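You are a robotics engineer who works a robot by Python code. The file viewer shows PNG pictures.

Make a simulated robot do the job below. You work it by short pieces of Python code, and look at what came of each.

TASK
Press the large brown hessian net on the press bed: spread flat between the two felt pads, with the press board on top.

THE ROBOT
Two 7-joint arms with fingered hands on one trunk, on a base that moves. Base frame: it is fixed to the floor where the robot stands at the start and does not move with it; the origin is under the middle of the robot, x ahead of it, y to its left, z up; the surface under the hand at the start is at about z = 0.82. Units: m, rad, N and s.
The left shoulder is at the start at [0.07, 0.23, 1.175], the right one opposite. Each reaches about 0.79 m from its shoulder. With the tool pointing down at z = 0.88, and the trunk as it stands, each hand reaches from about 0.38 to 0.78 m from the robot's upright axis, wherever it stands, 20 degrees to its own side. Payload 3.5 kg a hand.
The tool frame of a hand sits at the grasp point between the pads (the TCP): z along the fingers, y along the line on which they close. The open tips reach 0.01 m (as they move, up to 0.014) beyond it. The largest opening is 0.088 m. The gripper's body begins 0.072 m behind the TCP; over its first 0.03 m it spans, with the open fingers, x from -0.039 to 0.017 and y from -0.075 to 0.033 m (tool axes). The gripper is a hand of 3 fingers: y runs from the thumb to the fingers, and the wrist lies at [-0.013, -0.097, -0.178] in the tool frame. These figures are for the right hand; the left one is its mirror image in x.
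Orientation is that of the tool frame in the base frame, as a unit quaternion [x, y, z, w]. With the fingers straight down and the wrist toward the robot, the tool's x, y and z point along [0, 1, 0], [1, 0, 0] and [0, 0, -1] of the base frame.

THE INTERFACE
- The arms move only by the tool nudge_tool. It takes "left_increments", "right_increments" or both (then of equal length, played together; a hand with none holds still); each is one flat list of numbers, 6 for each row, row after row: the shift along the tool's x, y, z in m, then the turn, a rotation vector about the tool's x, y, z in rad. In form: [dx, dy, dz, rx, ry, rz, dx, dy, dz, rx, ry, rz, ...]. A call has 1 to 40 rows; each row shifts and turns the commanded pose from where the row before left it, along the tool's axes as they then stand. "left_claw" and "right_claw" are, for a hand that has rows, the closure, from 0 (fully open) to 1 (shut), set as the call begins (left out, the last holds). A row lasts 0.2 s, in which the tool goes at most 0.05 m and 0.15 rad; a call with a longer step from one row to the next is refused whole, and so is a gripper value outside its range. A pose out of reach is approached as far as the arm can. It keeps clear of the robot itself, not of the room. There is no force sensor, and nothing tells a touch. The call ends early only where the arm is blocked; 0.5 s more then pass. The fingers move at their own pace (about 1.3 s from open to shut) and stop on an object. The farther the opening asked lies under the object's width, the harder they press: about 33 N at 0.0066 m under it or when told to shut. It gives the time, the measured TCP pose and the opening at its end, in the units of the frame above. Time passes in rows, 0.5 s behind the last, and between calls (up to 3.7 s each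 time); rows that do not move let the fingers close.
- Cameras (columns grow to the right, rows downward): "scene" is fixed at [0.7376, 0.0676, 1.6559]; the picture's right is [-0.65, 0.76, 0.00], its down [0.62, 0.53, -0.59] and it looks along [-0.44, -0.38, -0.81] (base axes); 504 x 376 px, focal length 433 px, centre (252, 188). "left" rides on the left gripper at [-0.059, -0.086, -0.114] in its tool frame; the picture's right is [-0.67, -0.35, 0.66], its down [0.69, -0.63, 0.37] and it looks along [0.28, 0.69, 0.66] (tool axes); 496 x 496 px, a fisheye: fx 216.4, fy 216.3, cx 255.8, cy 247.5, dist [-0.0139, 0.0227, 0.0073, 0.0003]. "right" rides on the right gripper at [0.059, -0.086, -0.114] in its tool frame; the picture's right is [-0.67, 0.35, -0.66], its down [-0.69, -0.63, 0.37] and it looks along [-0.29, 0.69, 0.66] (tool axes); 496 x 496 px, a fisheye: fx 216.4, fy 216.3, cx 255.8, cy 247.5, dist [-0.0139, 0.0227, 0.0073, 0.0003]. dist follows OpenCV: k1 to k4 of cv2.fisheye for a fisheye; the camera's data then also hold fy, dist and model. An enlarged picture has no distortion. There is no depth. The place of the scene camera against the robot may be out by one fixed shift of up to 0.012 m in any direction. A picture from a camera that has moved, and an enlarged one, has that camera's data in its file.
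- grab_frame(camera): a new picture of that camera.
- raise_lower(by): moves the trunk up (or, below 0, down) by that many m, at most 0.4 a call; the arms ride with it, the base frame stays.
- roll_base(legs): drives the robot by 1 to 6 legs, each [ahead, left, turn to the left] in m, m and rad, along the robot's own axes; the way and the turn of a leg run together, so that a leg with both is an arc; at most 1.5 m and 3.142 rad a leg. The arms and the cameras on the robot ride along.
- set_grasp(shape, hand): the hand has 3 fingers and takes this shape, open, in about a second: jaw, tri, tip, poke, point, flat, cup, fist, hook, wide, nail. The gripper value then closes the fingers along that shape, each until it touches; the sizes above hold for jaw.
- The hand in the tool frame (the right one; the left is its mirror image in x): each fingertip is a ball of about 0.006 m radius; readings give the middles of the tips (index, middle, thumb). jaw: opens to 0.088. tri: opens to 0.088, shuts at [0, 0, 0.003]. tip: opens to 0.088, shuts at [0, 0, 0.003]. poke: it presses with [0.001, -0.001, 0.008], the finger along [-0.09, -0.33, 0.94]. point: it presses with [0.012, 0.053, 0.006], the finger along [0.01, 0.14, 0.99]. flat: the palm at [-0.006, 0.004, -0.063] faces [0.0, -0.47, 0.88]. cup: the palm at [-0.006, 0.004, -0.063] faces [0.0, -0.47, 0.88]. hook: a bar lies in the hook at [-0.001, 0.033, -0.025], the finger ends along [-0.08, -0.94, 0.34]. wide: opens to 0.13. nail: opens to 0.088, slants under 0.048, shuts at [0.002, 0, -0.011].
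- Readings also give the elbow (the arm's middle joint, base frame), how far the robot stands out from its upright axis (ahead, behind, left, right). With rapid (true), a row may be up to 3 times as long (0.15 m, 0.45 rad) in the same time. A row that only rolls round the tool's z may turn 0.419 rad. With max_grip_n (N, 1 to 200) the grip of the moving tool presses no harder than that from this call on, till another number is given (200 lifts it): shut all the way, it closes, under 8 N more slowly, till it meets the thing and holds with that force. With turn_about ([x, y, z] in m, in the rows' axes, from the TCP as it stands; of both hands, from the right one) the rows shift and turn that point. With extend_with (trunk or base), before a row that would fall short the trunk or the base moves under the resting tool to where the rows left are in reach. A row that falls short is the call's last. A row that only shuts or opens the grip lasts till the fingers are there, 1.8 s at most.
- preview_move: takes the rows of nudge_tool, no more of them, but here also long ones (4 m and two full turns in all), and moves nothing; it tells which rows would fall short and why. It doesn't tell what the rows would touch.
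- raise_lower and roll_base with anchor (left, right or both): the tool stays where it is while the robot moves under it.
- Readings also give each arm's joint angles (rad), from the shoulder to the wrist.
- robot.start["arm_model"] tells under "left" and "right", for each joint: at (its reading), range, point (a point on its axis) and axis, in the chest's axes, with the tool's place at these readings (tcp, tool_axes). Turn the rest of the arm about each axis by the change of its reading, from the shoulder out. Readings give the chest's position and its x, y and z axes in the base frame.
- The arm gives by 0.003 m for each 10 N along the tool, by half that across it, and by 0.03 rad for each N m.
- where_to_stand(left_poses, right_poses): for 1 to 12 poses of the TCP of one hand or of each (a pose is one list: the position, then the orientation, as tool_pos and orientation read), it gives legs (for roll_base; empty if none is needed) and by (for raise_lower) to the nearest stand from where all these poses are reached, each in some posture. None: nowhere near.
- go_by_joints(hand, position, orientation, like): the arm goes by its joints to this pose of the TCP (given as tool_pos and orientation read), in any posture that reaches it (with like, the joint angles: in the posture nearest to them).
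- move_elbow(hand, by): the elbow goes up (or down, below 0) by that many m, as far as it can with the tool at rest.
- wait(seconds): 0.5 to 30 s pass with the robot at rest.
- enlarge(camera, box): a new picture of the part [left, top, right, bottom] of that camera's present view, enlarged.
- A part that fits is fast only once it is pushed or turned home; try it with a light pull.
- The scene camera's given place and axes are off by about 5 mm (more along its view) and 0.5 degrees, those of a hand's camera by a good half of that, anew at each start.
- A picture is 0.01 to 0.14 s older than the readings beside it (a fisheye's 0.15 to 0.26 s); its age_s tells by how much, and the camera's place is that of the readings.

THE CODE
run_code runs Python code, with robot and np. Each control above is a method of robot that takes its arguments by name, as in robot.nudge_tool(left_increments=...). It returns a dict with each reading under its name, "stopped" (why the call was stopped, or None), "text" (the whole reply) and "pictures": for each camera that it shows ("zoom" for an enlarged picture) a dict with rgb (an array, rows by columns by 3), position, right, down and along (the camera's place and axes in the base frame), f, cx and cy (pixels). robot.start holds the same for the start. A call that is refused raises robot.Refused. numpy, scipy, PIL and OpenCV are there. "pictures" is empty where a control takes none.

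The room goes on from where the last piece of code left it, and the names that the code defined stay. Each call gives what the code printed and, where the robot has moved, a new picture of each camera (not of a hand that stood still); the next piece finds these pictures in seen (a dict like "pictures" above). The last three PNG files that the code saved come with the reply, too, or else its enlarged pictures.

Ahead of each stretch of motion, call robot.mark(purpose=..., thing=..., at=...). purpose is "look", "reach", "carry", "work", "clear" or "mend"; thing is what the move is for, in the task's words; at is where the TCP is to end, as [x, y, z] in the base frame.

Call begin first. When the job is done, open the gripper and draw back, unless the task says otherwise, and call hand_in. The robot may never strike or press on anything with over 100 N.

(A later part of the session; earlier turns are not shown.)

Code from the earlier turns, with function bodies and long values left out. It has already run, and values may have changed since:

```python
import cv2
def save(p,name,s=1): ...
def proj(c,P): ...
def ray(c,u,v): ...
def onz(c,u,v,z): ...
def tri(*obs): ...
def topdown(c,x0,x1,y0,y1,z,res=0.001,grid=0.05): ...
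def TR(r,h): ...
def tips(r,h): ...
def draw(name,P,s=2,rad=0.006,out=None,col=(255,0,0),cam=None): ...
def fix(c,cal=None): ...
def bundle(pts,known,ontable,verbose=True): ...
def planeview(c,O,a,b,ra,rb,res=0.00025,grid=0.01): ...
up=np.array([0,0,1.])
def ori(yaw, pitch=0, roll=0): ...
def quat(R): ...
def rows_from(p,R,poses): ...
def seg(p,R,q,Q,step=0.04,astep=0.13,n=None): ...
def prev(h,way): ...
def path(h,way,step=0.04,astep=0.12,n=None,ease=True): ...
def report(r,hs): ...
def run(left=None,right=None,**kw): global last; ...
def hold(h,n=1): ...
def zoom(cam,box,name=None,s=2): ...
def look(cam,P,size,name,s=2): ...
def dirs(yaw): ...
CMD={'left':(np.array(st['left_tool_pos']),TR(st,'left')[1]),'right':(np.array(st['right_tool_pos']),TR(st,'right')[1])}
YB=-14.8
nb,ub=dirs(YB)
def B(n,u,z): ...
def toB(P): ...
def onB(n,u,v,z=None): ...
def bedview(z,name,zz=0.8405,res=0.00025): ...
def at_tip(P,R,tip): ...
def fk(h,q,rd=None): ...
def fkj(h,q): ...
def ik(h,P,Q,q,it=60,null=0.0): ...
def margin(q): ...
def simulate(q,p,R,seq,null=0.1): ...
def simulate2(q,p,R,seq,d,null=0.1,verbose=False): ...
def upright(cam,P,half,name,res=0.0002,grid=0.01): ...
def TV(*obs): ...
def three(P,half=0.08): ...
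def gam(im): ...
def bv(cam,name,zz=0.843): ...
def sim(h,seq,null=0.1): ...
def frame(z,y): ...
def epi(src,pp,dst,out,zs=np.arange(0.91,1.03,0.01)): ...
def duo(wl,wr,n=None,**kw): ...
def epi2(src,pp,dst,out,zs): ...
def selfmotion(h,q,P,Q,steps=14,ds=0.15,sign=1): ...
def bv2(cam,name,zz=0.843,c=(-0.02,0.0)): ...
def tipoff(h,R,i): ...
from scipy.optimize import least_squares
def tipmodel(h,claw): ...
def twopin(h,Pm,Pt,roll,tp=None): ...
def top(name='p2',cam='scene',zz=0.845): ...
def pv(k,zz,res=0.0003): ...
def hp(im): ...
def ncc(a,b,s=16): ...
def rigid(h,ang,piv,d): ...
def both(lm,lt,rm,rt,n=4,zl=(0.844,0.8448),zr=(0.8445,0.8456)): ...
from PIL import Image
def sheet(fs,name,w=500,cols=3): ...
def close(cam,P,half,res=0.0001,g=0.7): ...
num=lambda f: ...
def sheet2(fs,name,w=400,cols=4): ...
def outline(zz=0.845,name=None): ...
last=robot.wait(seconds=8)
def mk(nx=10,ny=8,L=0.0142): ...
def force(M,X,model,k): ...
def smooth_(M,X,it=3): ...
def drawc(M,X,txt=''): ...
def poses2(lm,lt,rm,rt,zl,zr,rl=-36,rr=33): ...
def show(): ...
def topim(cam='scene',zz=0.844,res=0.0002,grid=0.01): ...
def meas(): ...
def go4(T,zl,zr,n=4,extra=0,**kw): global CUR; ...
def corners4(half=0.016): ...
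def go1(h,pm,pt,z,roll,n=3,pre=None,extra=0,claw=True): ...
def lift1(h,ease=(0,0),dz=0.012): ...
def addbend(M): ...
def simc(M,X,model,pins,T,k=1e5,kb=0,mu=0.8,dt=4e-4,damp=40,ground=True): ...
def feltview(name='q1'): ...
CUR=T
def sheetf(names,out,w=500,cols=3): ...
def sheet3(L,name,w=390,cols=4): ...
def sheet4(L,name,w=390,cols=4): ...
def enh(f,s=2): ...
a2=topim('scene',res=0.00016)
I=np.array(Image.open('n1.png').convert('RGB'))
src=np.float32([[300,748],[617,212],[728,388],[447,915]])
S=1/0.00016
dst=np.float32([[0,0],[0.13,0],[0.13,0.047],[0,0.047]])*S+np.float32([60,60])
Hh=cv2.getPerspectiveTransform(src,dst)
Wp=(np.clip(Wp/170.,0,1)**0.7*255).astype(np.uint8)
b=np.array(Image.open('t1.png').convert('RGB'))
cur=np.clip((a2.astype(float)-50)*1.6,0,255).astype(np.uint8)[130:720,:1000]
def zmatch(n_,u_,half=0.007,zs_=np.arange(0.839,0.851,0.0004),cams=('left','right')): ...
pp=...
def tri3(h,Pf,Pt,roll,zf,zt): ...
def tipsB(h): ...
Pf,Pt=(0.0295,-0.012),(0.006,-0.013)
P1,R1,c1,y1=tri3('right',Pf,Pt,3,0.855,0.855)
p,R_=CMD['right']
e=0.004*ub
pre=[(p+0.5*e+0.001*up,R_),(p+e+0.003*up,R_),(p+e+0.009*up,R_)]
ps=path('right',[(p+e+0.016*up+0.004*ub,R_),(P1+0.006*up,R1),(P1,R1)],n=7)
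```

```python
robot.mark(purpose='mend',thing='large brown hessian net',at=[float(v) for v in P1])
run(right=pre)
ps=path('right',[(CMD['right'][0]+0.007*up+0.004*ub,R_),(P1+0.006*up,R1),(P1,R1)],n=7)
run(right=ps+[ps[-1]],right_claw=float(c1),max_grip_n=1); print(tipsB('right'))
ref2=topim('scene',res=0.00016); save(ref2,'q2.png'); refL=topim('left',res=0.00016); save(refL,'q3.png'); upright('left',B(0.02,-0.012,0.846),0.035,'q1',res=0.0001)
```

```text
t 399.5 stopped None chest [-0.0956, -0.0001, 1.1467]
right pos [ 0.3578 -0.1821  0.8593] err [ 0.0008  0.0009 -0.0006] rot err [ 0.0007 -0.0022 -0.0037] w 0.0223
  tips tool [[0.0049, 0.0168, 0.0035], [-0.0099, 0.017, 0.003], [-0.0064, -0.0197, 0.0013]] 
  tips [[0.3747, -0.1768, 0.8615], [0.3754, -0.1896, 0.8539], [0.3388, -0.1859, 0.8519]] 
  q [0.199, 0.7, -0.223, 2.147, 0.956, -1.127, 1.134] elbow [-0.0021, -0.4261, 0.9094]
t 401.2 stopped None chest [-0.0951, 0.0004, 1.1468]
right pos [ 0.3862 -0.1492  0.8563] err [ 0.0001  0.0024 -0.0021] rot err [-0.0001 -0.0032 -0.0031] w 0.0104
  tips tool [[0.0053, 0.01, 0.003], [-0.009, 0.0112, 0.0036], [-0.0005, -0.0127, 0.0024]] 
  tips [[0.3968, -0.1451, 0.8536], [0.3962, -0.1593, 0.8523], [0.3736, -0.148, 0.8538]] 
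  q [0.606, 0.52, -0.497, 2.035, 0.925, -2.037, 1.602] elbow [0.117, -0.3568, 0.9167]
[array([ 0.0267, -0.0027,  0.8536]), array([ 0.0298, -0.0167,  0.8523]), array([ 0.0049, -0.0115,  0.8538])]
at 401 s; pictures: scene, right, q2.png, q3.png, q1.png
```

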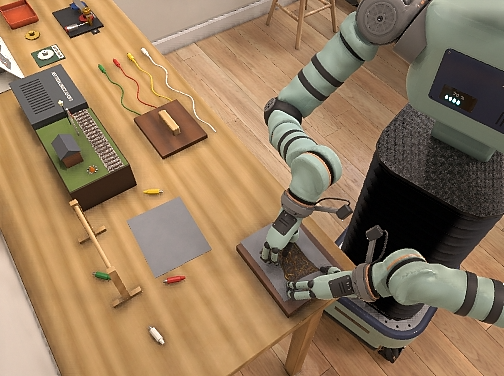

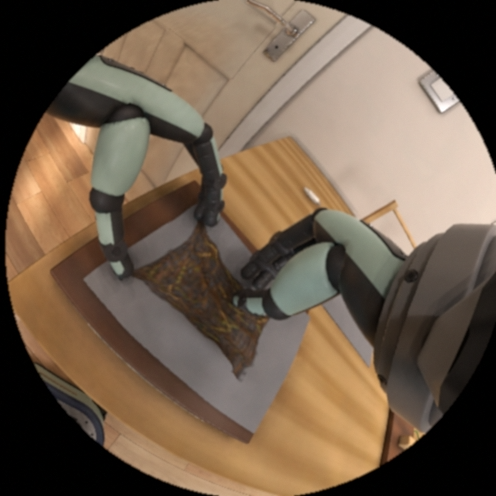

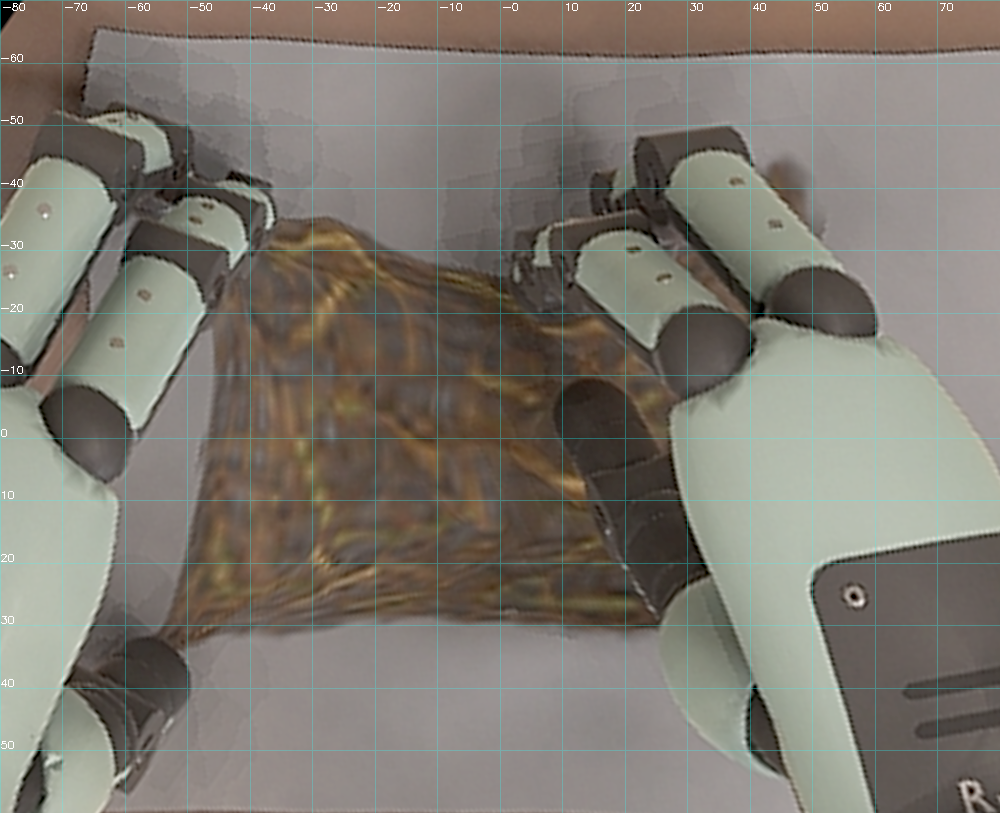

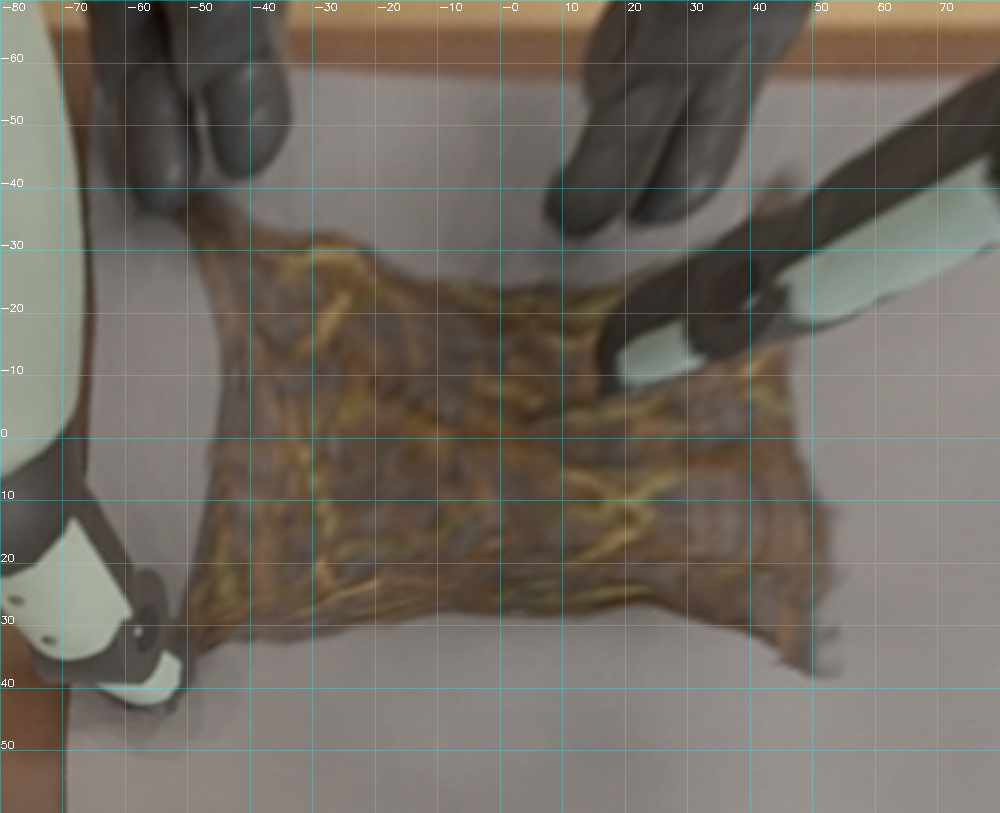

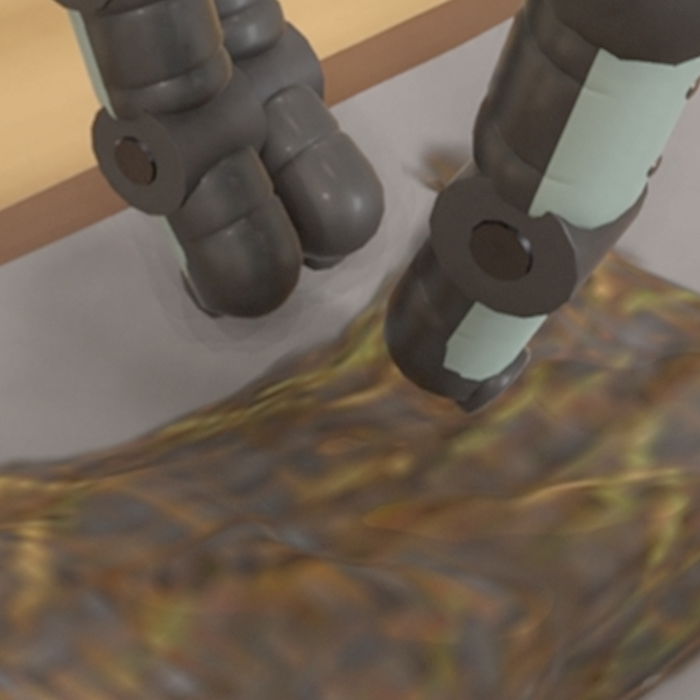

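```python
Pf,Pt=(0.0255,-0.012),(0.002,-0.012)
P2,R2,c2,y2=tri3('right',Pf,Pt,0,0.8455,0.8455); print(c2,y2,toB(P2+R2@np.array([0.059,-0.086,-0.114])))
robot.mark(purpose='work',thing='large brown hessian net',at=[float(v) for v in P2])
ps=path('right',[(P2+0.008*up,R2),(P2,R2)],n=4); print(robot.preview_move(right_increments=rows_from(*CMD['right'],ps))['text'].split('\n')[0])
run(right=ps+[ps[-1]]); print(tipsB('right'))
b0=topim('left',res=0.00016); s0=topim('scene',res=0.00016)
P3,R3,c3,y3=tri3('right',(0.0345,-0.012),Pt,0,0.8455,0.8455); print(c3,y3)
run(right=[(P3,R3)]*3,right_claw=float(c3),max_grip_n=1); print(tipsB('right'))
b1=topim('left',res=0.00016); s1=topim('scene',res=0.00016)
save(np.hstack([b0[:,100:850],b1[:,100:850]]),'q3.png'); save(np.hstack([s0[:,100:850],s1[:,100:850]]),'q2.png'); upright('left',B(0.02,-0.012,0.846),0.035,'q1',res=0.0001)
```

```text
0.889727539791674 (np.float64(5.317719949283333), np.float64(-0.24856291235023015)) [-0.0766  0.0397  0.9632]
every row is in reach
t 402.5 stopped None chest [-0.0965, -0.0011, 1.1487]
right pos [ 0.3825 -0.1485  0.8517] err [0.0001 0.0014 0.0029] rot err [-0.0048 -0.0025 -0.0015] w 0.0107
  tips tool [[0.0053, 0.01, 0.003], [-0.009, 0.0112, 0.0036], [0.0001, -0.0123, 0.0024]] 
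  tips [[0.3932, -0.1449, 0.8487], [0.392, -0.1593, 0.8481], [0.3704, -0.1464, 0.8493]] 
  q [0.614, 0.483, -0.522, 2.018, 0.908, -2.131, 1.658] elbow [0.117, -0.3436, 0.9123]
[array([ 0.0232, -0.0035,  0.8487]), array([ 0.0257, -0.0177,  0.8481]), array([ 0.0015, -0.0107,  0.8493])]
0.7841594056505324 (np.float64(3.8051770405441836), np.float64(0.15638881305744373))
t 403.6 stopped None chest [-0.0969, -0.0012, 1.1486]
right pos [ 0.3867 -0.1491  0.8508] err [-0.0001  0.002   0.0022] rot err [ 0.0059 -0.0007 -0.0007] w 0.0231
  tips tool [[0.0053, 0.0156, 0.0033], [-0.0094, 0.0154, 0.0025], [-0.0003, -0.0163, 0.0019]] 
  tips [[0.403, -0.1469, 0.8476], [0.4, -0.1613, 0.8483], [0.3707, -0.1463, 0.8489]] 
  q [0.616, 0.476, -0.518, 2.005, 0.892, -2.131, 1.676] elbow [0.1186, -0.3437, 0.914]
[array([ 0.0332, -0.0029,  0.8476]), array([ 0.0339, -0.0176,  0.8483]), array([ 0.0017, -0.0106,  0.8489])]
at 404 s; pictures: scene, right, q3.png, q2.png, q1.png
```

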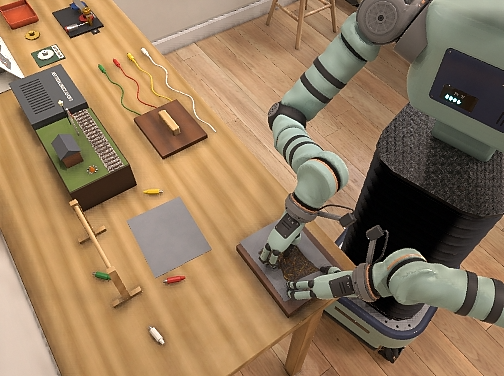

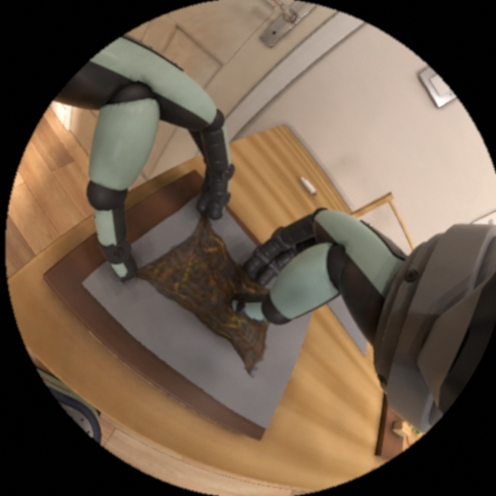

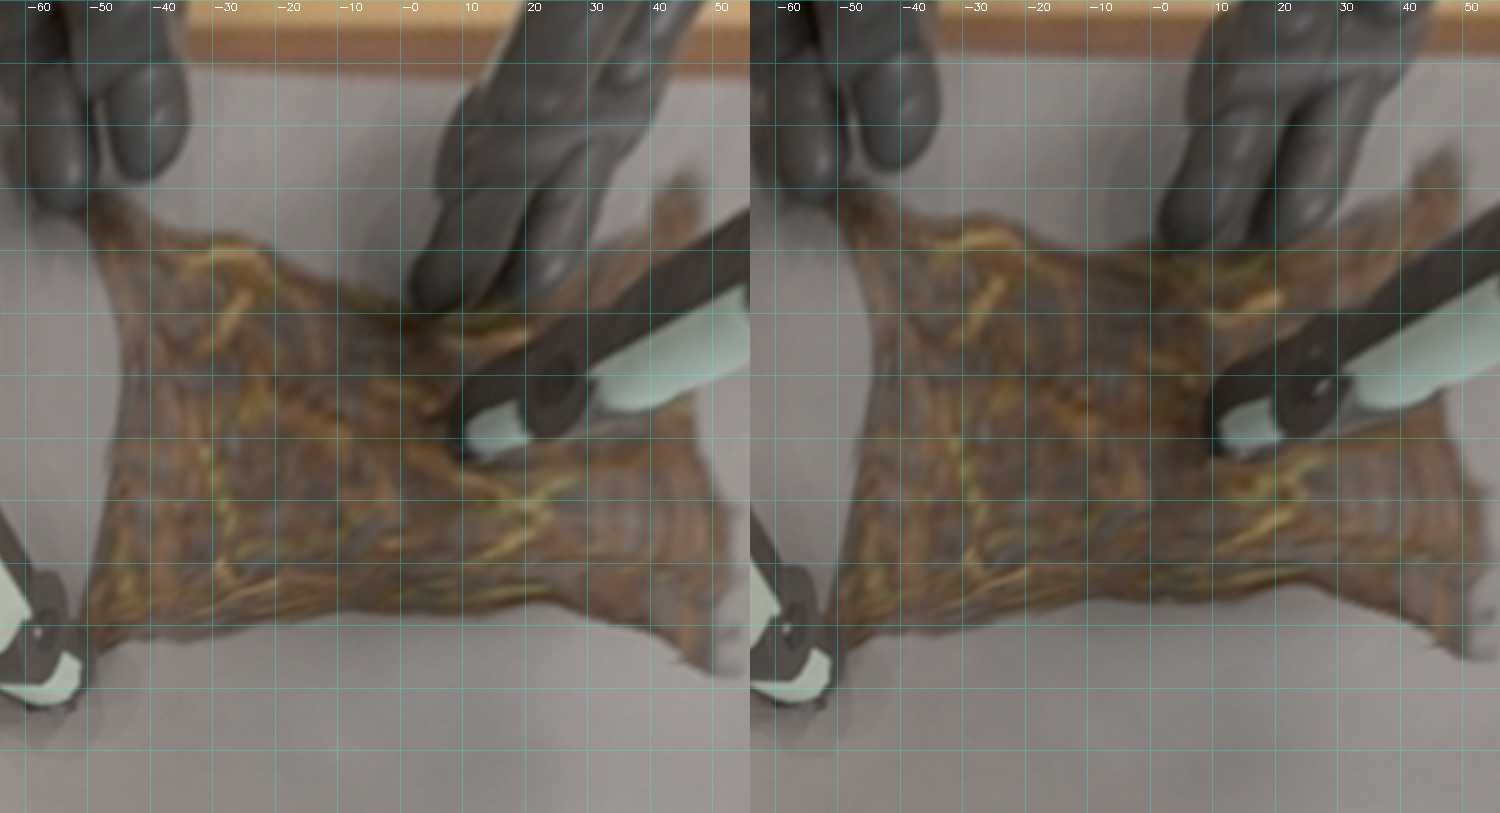

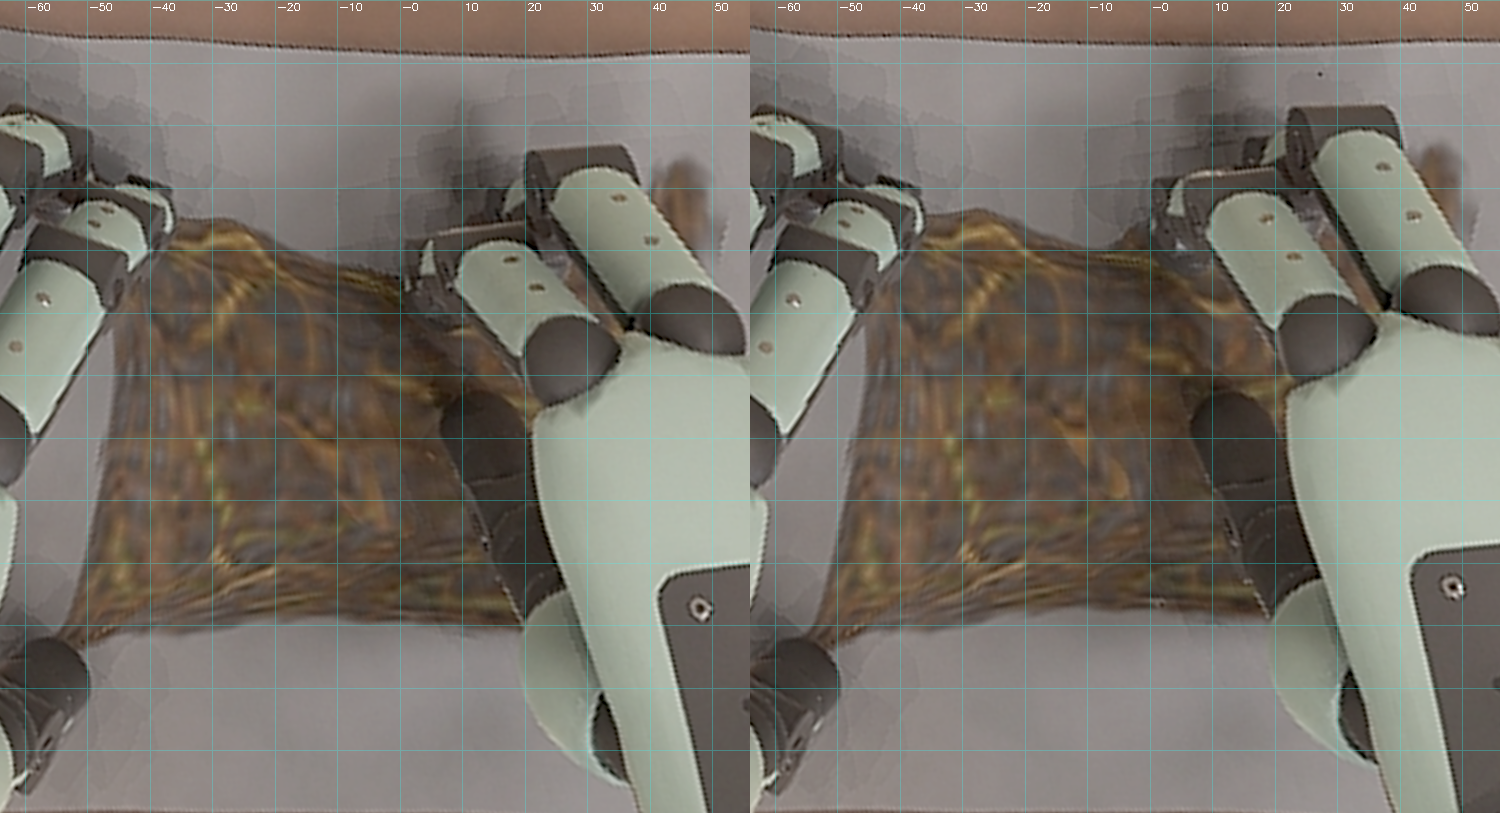

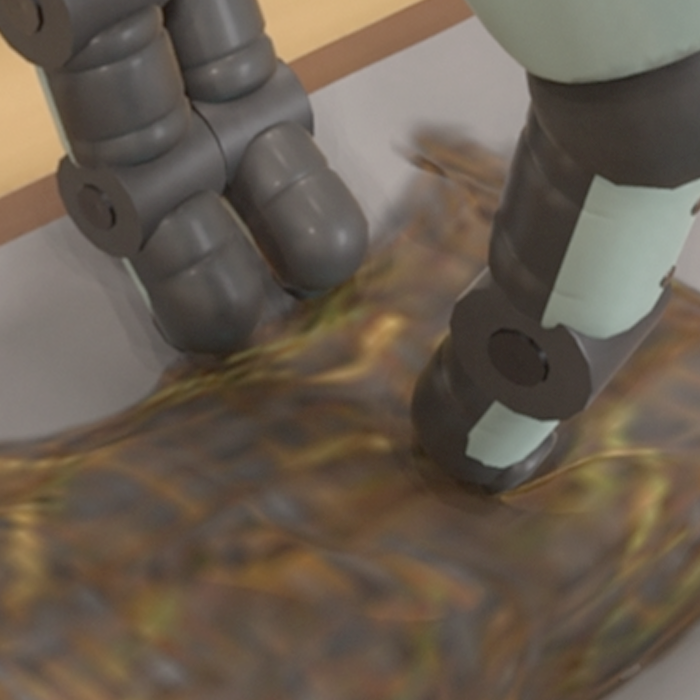

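```python
P3,R3,c3,y3=tri3('right',(0.0425,-0.012),(0.001,-0.012),0,0.8455,0.8455); print(c3,y3)
run(right=[(P3,R3)]*3,right_claw=float(c3),max_grip_n=1); print(tipsB('right'))
b2=topim('left',res=0.00016); s2=topim('scene',res=0.00016)
save(np.hstack([b1[:,100:850],b2[:,100:850]]),'q3.png'); save(np.hstack([s1[:,100:850],s2[:,100:850]]),'q2.png'); upright('left',B(0.025,-0.012,0.846),0.035,'q1',res=0.0001)
```

```text
0.6787520746789819 (np.float64(2.949965442901174), np.float64(0.3846653134575156))
t 404.6 stopped None chest [-0.0967, -0.0011, 1.1486]
right pos [ 0.3905 -0.1501  0.8509] err [0.0003 0.0019 0.0024] rot err [ 0.0005 -0.0019 -0.0029] w 0.0291
  tips tool [[0.0054, 0.0194, 0.0035], [-0.0102, 0.0203, 0.0034], [0.0002, -0.0193, 0.0018]] 
  tips [[0.4106, -0.1489, 0.8476], [0.4083, -0.1643, 0.8477], [0.3717, -0.1459, 0.8489]] 
  q [0.621, 0.469, -0.518, 1.991, 0.88, -2.136, 1.684] elbow [0.1175, -0.3433, 0.9135]
[array([ 0.041 , -0.0029,  0.8476]), array([ 0.0427, -0.0184,  0.8477]), array([ 0.0026, -0.01  ,  0.8489])]
at 405 s; pictures: scene, right, q3.png, q2.png, q1.png
```

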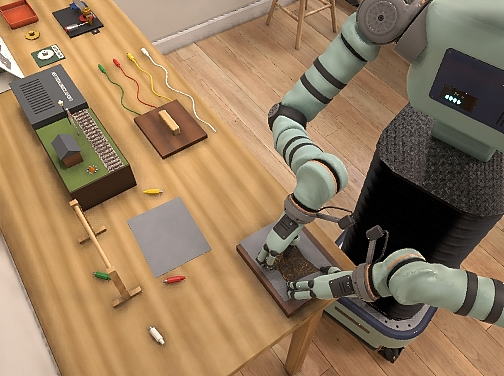

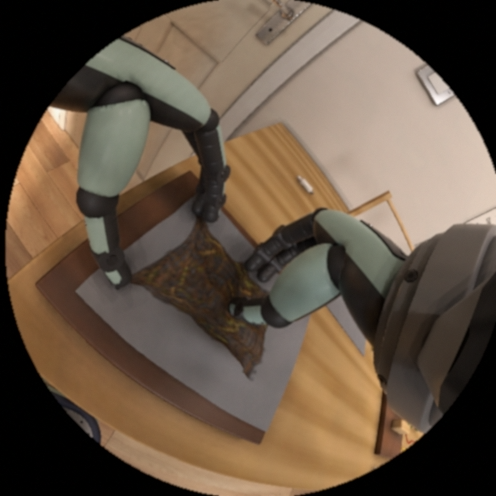

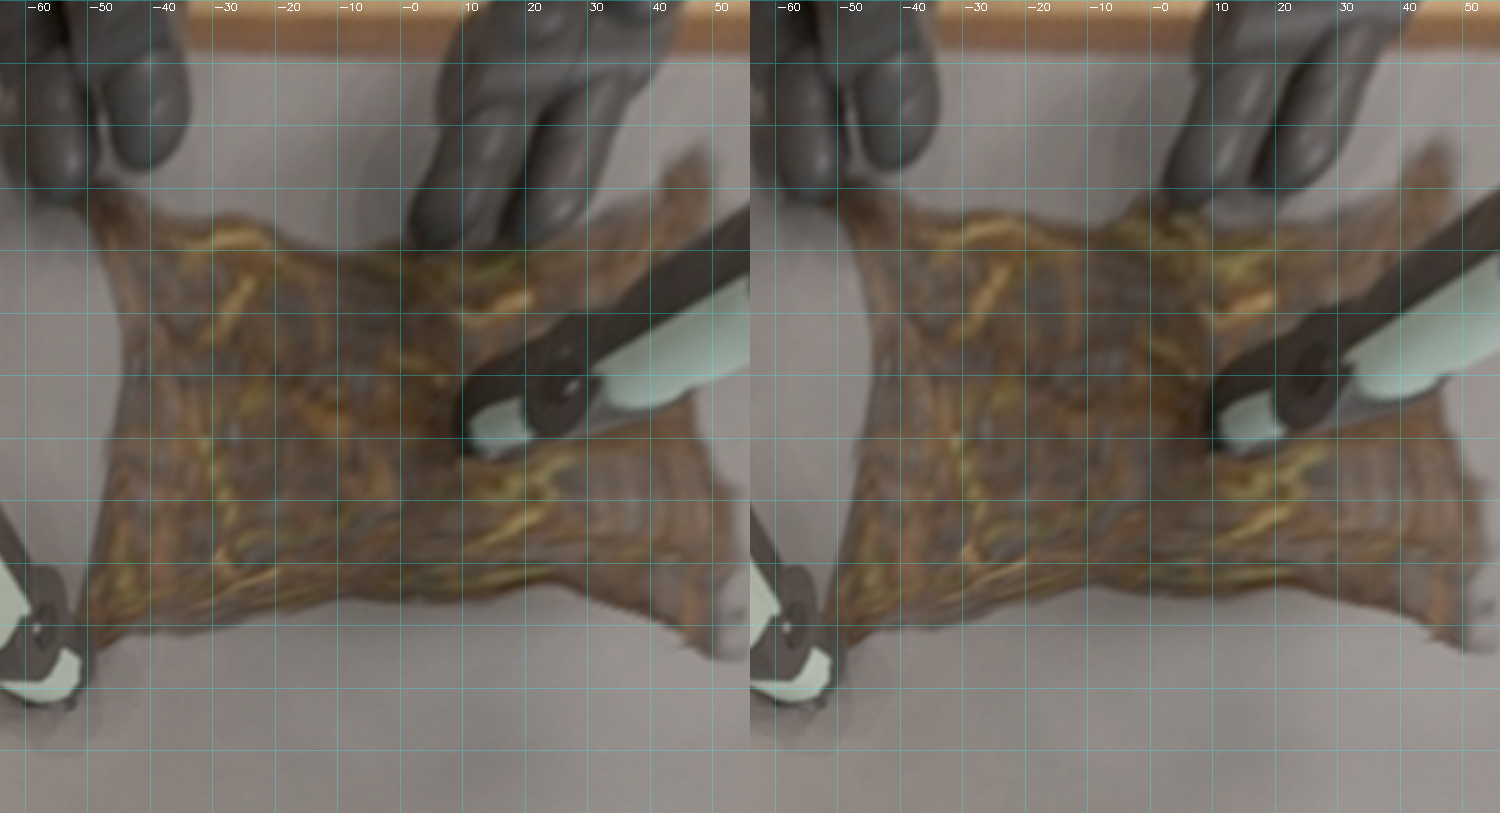

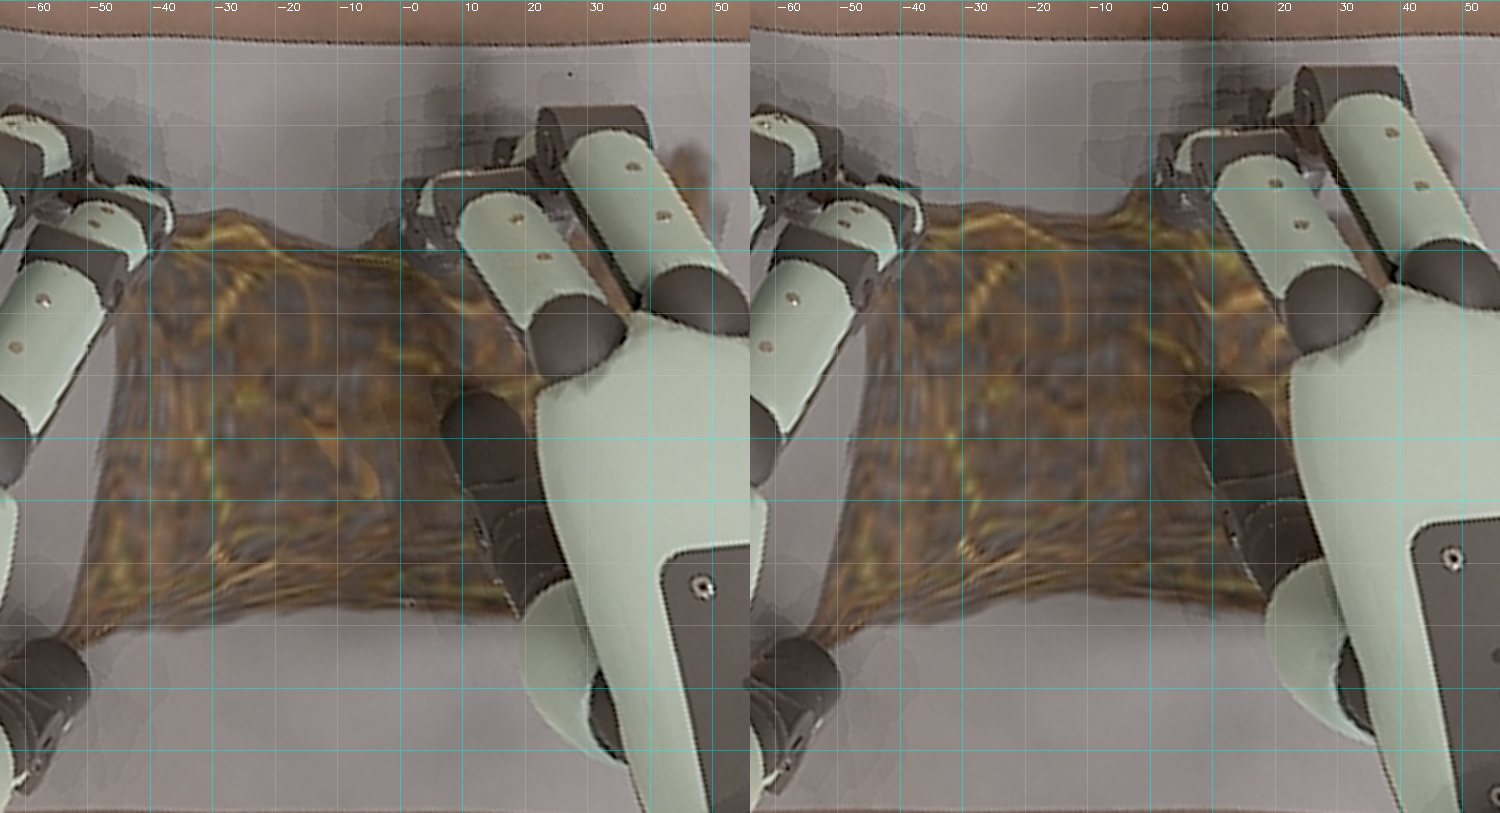

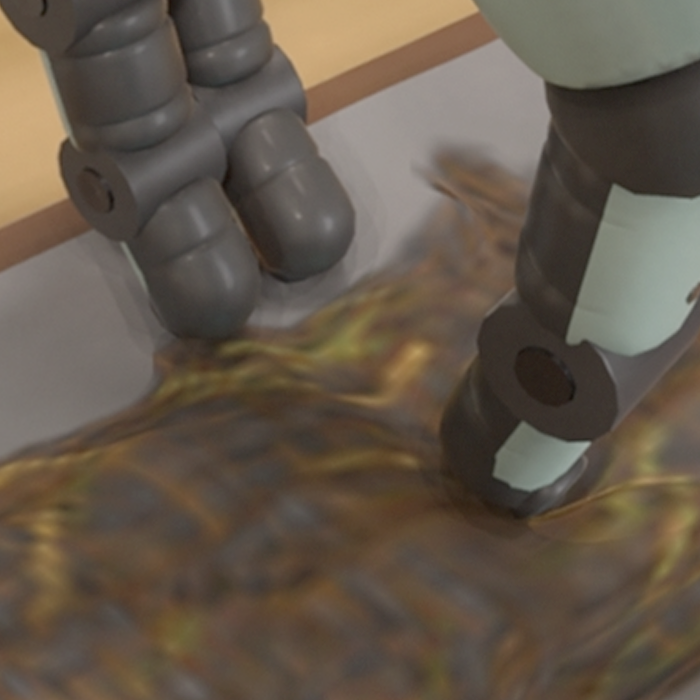

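```python
robot.mark(purpose='mend',thing='large brown hessian net',at=[float(v) for v in B(-0.012,-0.02,0.87)])
p,R_=CMD['right']
run(right=[(p+0.002*up+0.001*ub,R_),(p+0.005*up+0.001*ub,R_),(p+0.010*up+0.001*ub,R_),(p+0.018*up,R_),(p+0.026*up-0.012*nb-0.006*ub,R_),(p+0.028*up-0.024*nb-0.01*ub,R_)]); print(tipsB('right'))
b3=topim('left',res=0.00016); s3=topim('scene',res=0.00016); r3=topim('right',res=0.00016)
save(b3,'q3.png'); save(s3,'q2.png'); save(r3,'q1.png')
```

```text
t 406.2 stopped None chest [-0.0947, -0.0002, 1.1483]
right pos [ 0.364  -0.1557  0.8741] err [-0.0004 -0.0002 -0.0024] rot err [-0.0013 -0.0059 -0.0029] w 0.028
  tips tool [[0.0042, 0.0197, 0.0036], [-0.0085, 0.0194, 0.0028], [-0.0003, -0.0214, 0.0023]] 
  tips [[0.3842, -0.1557, 0.8708], [0.3812, -0.1681, 0.8715], [0.343, -0.1515, 0.8715]] 
  q [0.576, 0.435, -0.457, 2.126, 0.965, -2.33, 1.745] elbow [0.1062, -0.3352, 0.9011]
[array([ 0.0172, -0.0162,  0.8708]), array([ 0.0175, -0.0289,  0.8715]), array([-0.0237, -0.0227,  0.8715])]
at 406 s; pictures: scene, right, q3.png, q2.png, q1.png
```

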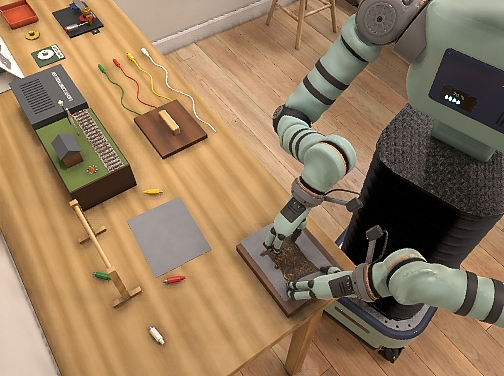

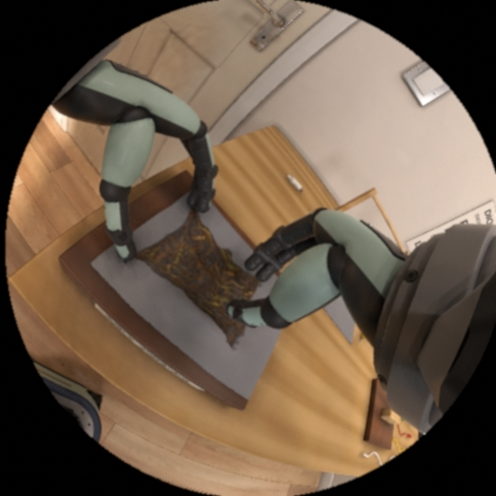

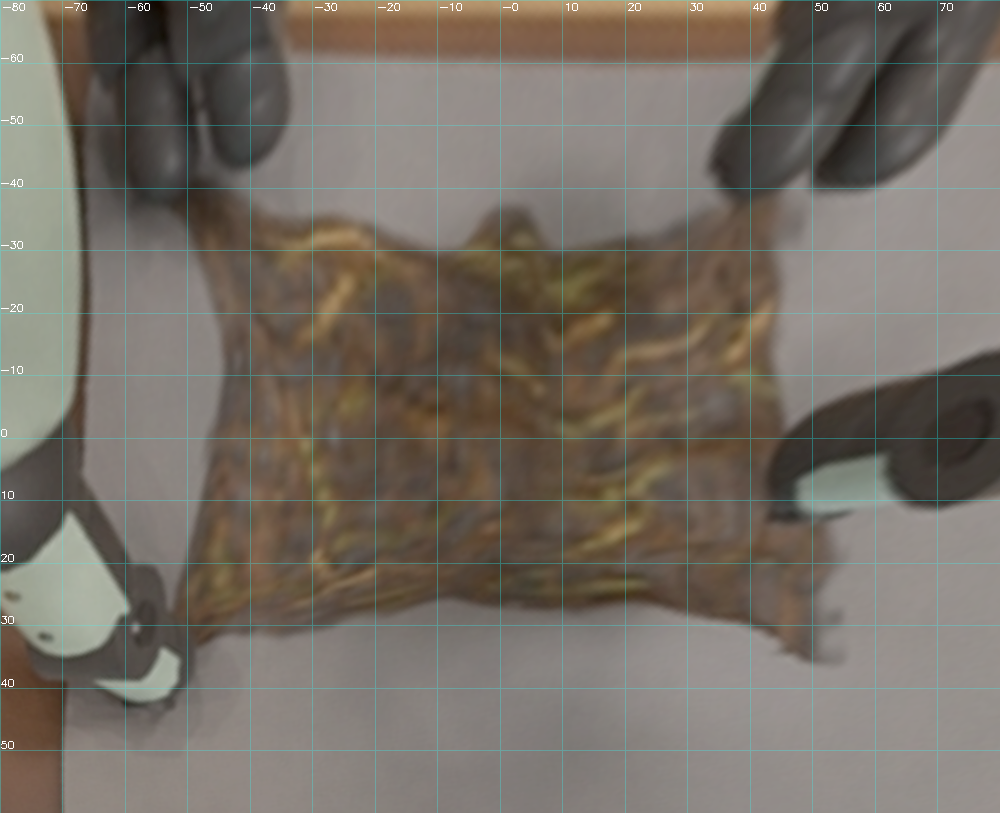

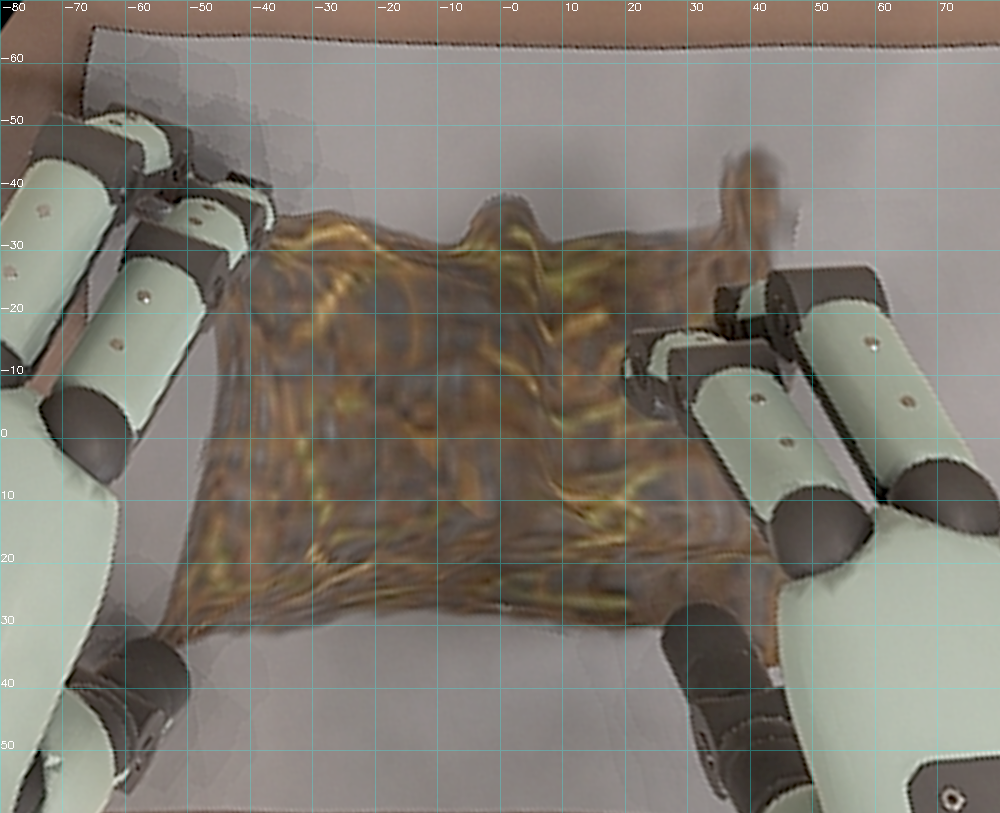

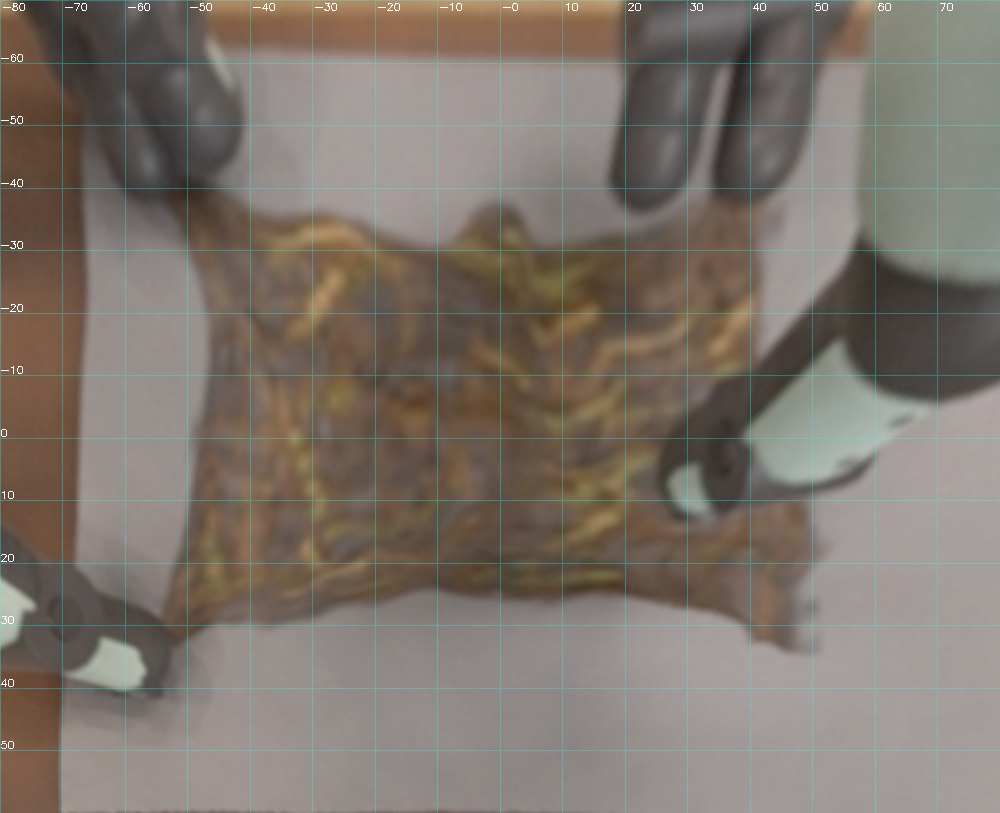

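```python
pm,pt=(0.0385,-0.0400),(-0.0320,-0.0465)
robot.mark(purpose='mend',thing='large brown hessian net',at=[float(v) for v in B(0.003,-0.043,0.858)])
P1,R1,c1,_=twopin('right',(*pm,0.857),(*pt,0.857),33)
go1('right',pm,pt,(0.857,0.857),33,n=7,pre=[(P1+0.008*up,R1)],extra=1)
def cornerplan(keys=('rm','rt'),half=0.02,zz=0.8435,m=None):
    m=m or meas(); rows=[]
    for k in keys:
        row=[]
        for cam in ('right','left','scene'):
            c=B(m[k][0],m[k][1],zz); z=look(cam,c,0.07,None)
            im=gam(planeview(fix(z),B(0,0,zz),-ub,-nb,(-m[k][1]-half,-m[k][1]+half),(-m[k][0]-half,-m[k][0]+half),res=half/200,grid=0.005)).copy()
            im=im[:399,:399].copy(); cv2.circle(im,(200,200),4,(255,0,0),2); row.append(im)
        rows.append(np.hstack(row))
    save(np.vstack(rows),'q1.png')
cornerplan(zz=0.8445); save(topim('scene',res=0.00016),'q2.png')
```

```text
t 408.3 stopped None chest [-0.0952, -0.0006, 1.1488]
right pos [ 0.3634 -0.175   0.8591] err [-0.0002  0.0008 -0.0025] rot err [-0.0001 -0.0049  0.001 ] w 0.0552
  tips tool [[0.0049, 0.0338, 0.0026], [-0.0091, 0.0338, 0.003], [0.0005, -0.0354, 0.0025]] 
  tips [[0.3973, -0.1717, 0.8627], [0.3973, -0.1832, 0.8547], [0.3285, -0.1709, 0.8541]] 
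  q [0.241, 0.639, -0.209, 2.128, 0.988, -1.251, 1.183] elbow [0.0123, -0.4056, 0.9012]
claw 0.349 {'rm': array([ 0.0369, -0.0395,  0.8547]), 'rt': array([-0.0328, -0.0452,  0.8541])}
at 408 s; pictures: scene, right, q1.png, q2.png
```

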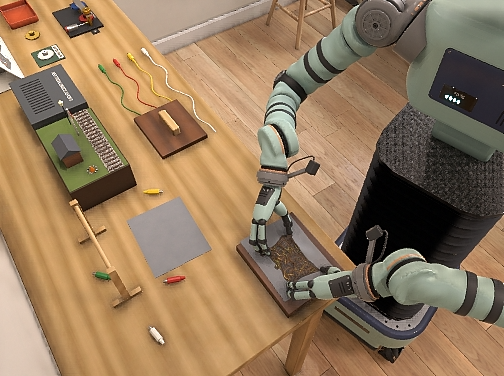

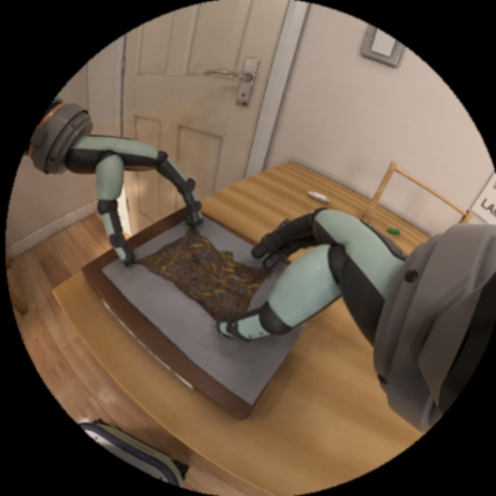

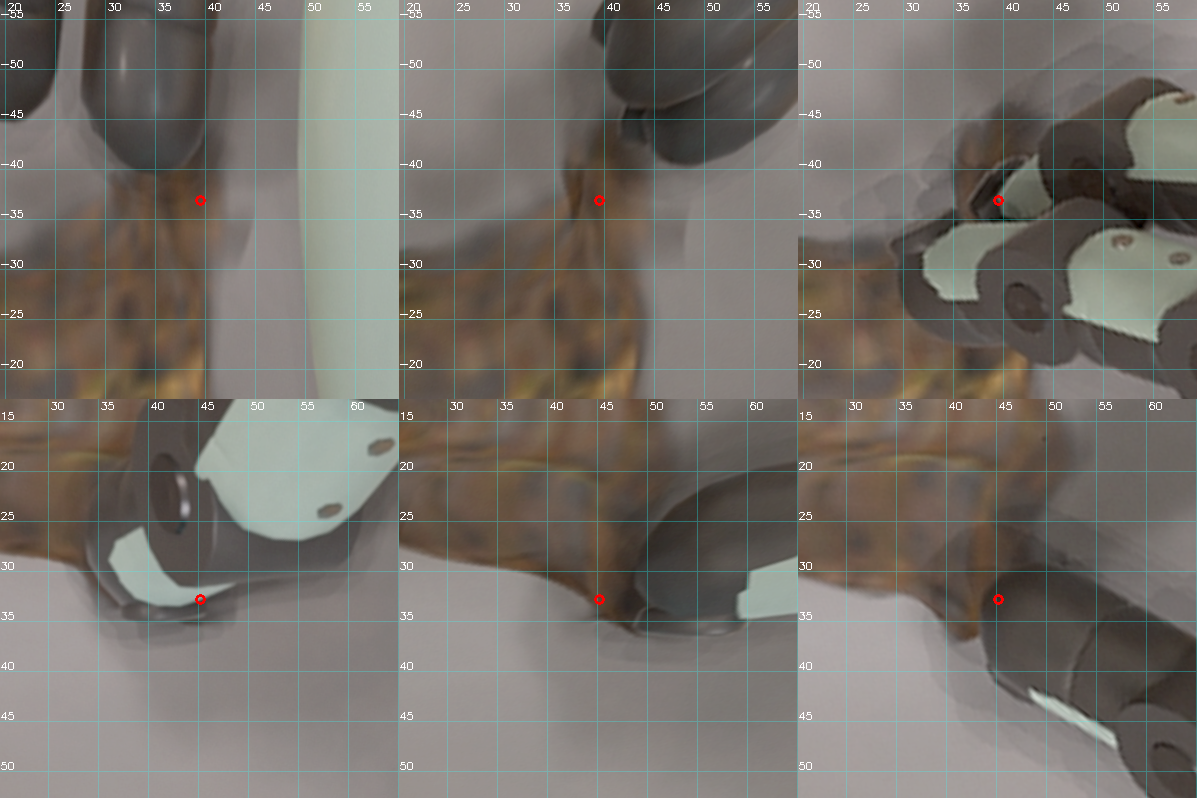

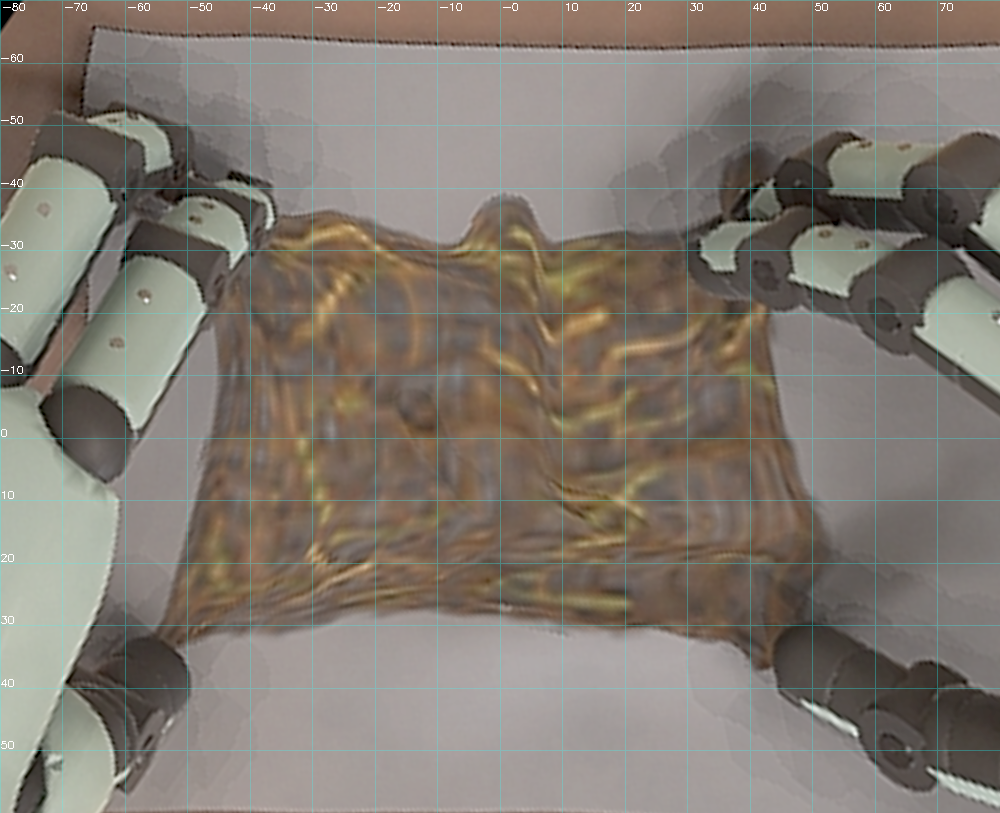

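```python
ZRl=(0.8452,0.8462)
pm,pt=(0.0385,-0.0398),(-0.0305,-0.0455)
robot.mark(purpose='work',thing='large brown hessian net',at=[float(v) for v in B(0.0,-0.054,0.849)])
P,R_,c,_=twopin('right',(*pm,0.851),(*pt,0.852),33)
go1('right',pm,pt,ZRl,33,n=5,pre=[(P,R_)],extra=1,claw=False)
def slow1(h,pm,pt,z,roll,rows=10,claw=True):
    P,R_,c,_=twopin(h,(*pm,z[0]),(*pt,z[1]),roll); ps=path(h,[(P,R_)],n=rows,ease=False)
    kw={h+'_claw':float(np.clip(c,0,1))} if claw else {}
    r=robot.nudge_tool(**{h+'_increments':rows_from(*CMD[h],ps)},**kw,max_grip_n=1); globals()['last']=r; CMD[h]=ps[-1]
    k=h[0]; CUR[k+'m']=np.array(pm); CUR[k+'t']=np.array(pt); m=meas(); print('t %.0f'%r['time'] if 'time' in r else '',r['stopped'],'claw',round(c,3),m[k+'m'],m[k+'t'])
slow1('right',(0.0400,-0.0465),(-0.0335,-0.0495),ZRl,33,rows=12)
slow1('right',(0.0415,-0.0530),(-0.0365,-0.0535),ZRl,33,rows=12)
corners4(); save(topim('scene',res=0.00016),'q2.png'); print(meas())
```

```text
t 409.7 stopped None chest [-0.0973, -0.0005, 1.1482]
right pos [ 0.3658 -0.1742  0.8539] err [0.0012 0.0013 0.0036] rot err [ 0.0042 -0.0049 -0.0014] w 0.0556
  tips tool [[0.0049, 0.0338, 0.0026], [-0.0091, 0.0338, 0.003], [0.0015, -0.0351, 0.0018]] 
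  tips [[0.3998, -0.1712, 0.857], [0.3995, -0.1827, 0.8491], [0.3311, -0.1693, 0.8505]] 
  q [0.243, 0.63, -0.216, 2.105, 0.979, -1.243, 1.18] elbow [0.0137, -0.4104, 0.8983]
claw 0.367 {'rm': array([ 0.0389, -0.0384,  0.8491]), 'rt': array([-0.0306, -0.043 ,  0.8505])}
t 412 None claw 0.316 [ 0.0408 -0.0428  0.8487] [-0.031  -0.044   0.8497]
t 415 None claw 0.264 [ 0.0411 -0.0475  0.8468] [-0.0349 -0.0458  0.8475]
{'lm': array([0.0407, 0.0576, 0.847 ]), 'lt': array([-0.0375,  0.0593,  0.8483]), 'rm': array([ 0.0411, -0.0475,  0.8468]), 'rt': array([-0.0349, -0.0458,  0.8475])}
at 415 s; pictures: scene, right, q1.png, q2.png
```

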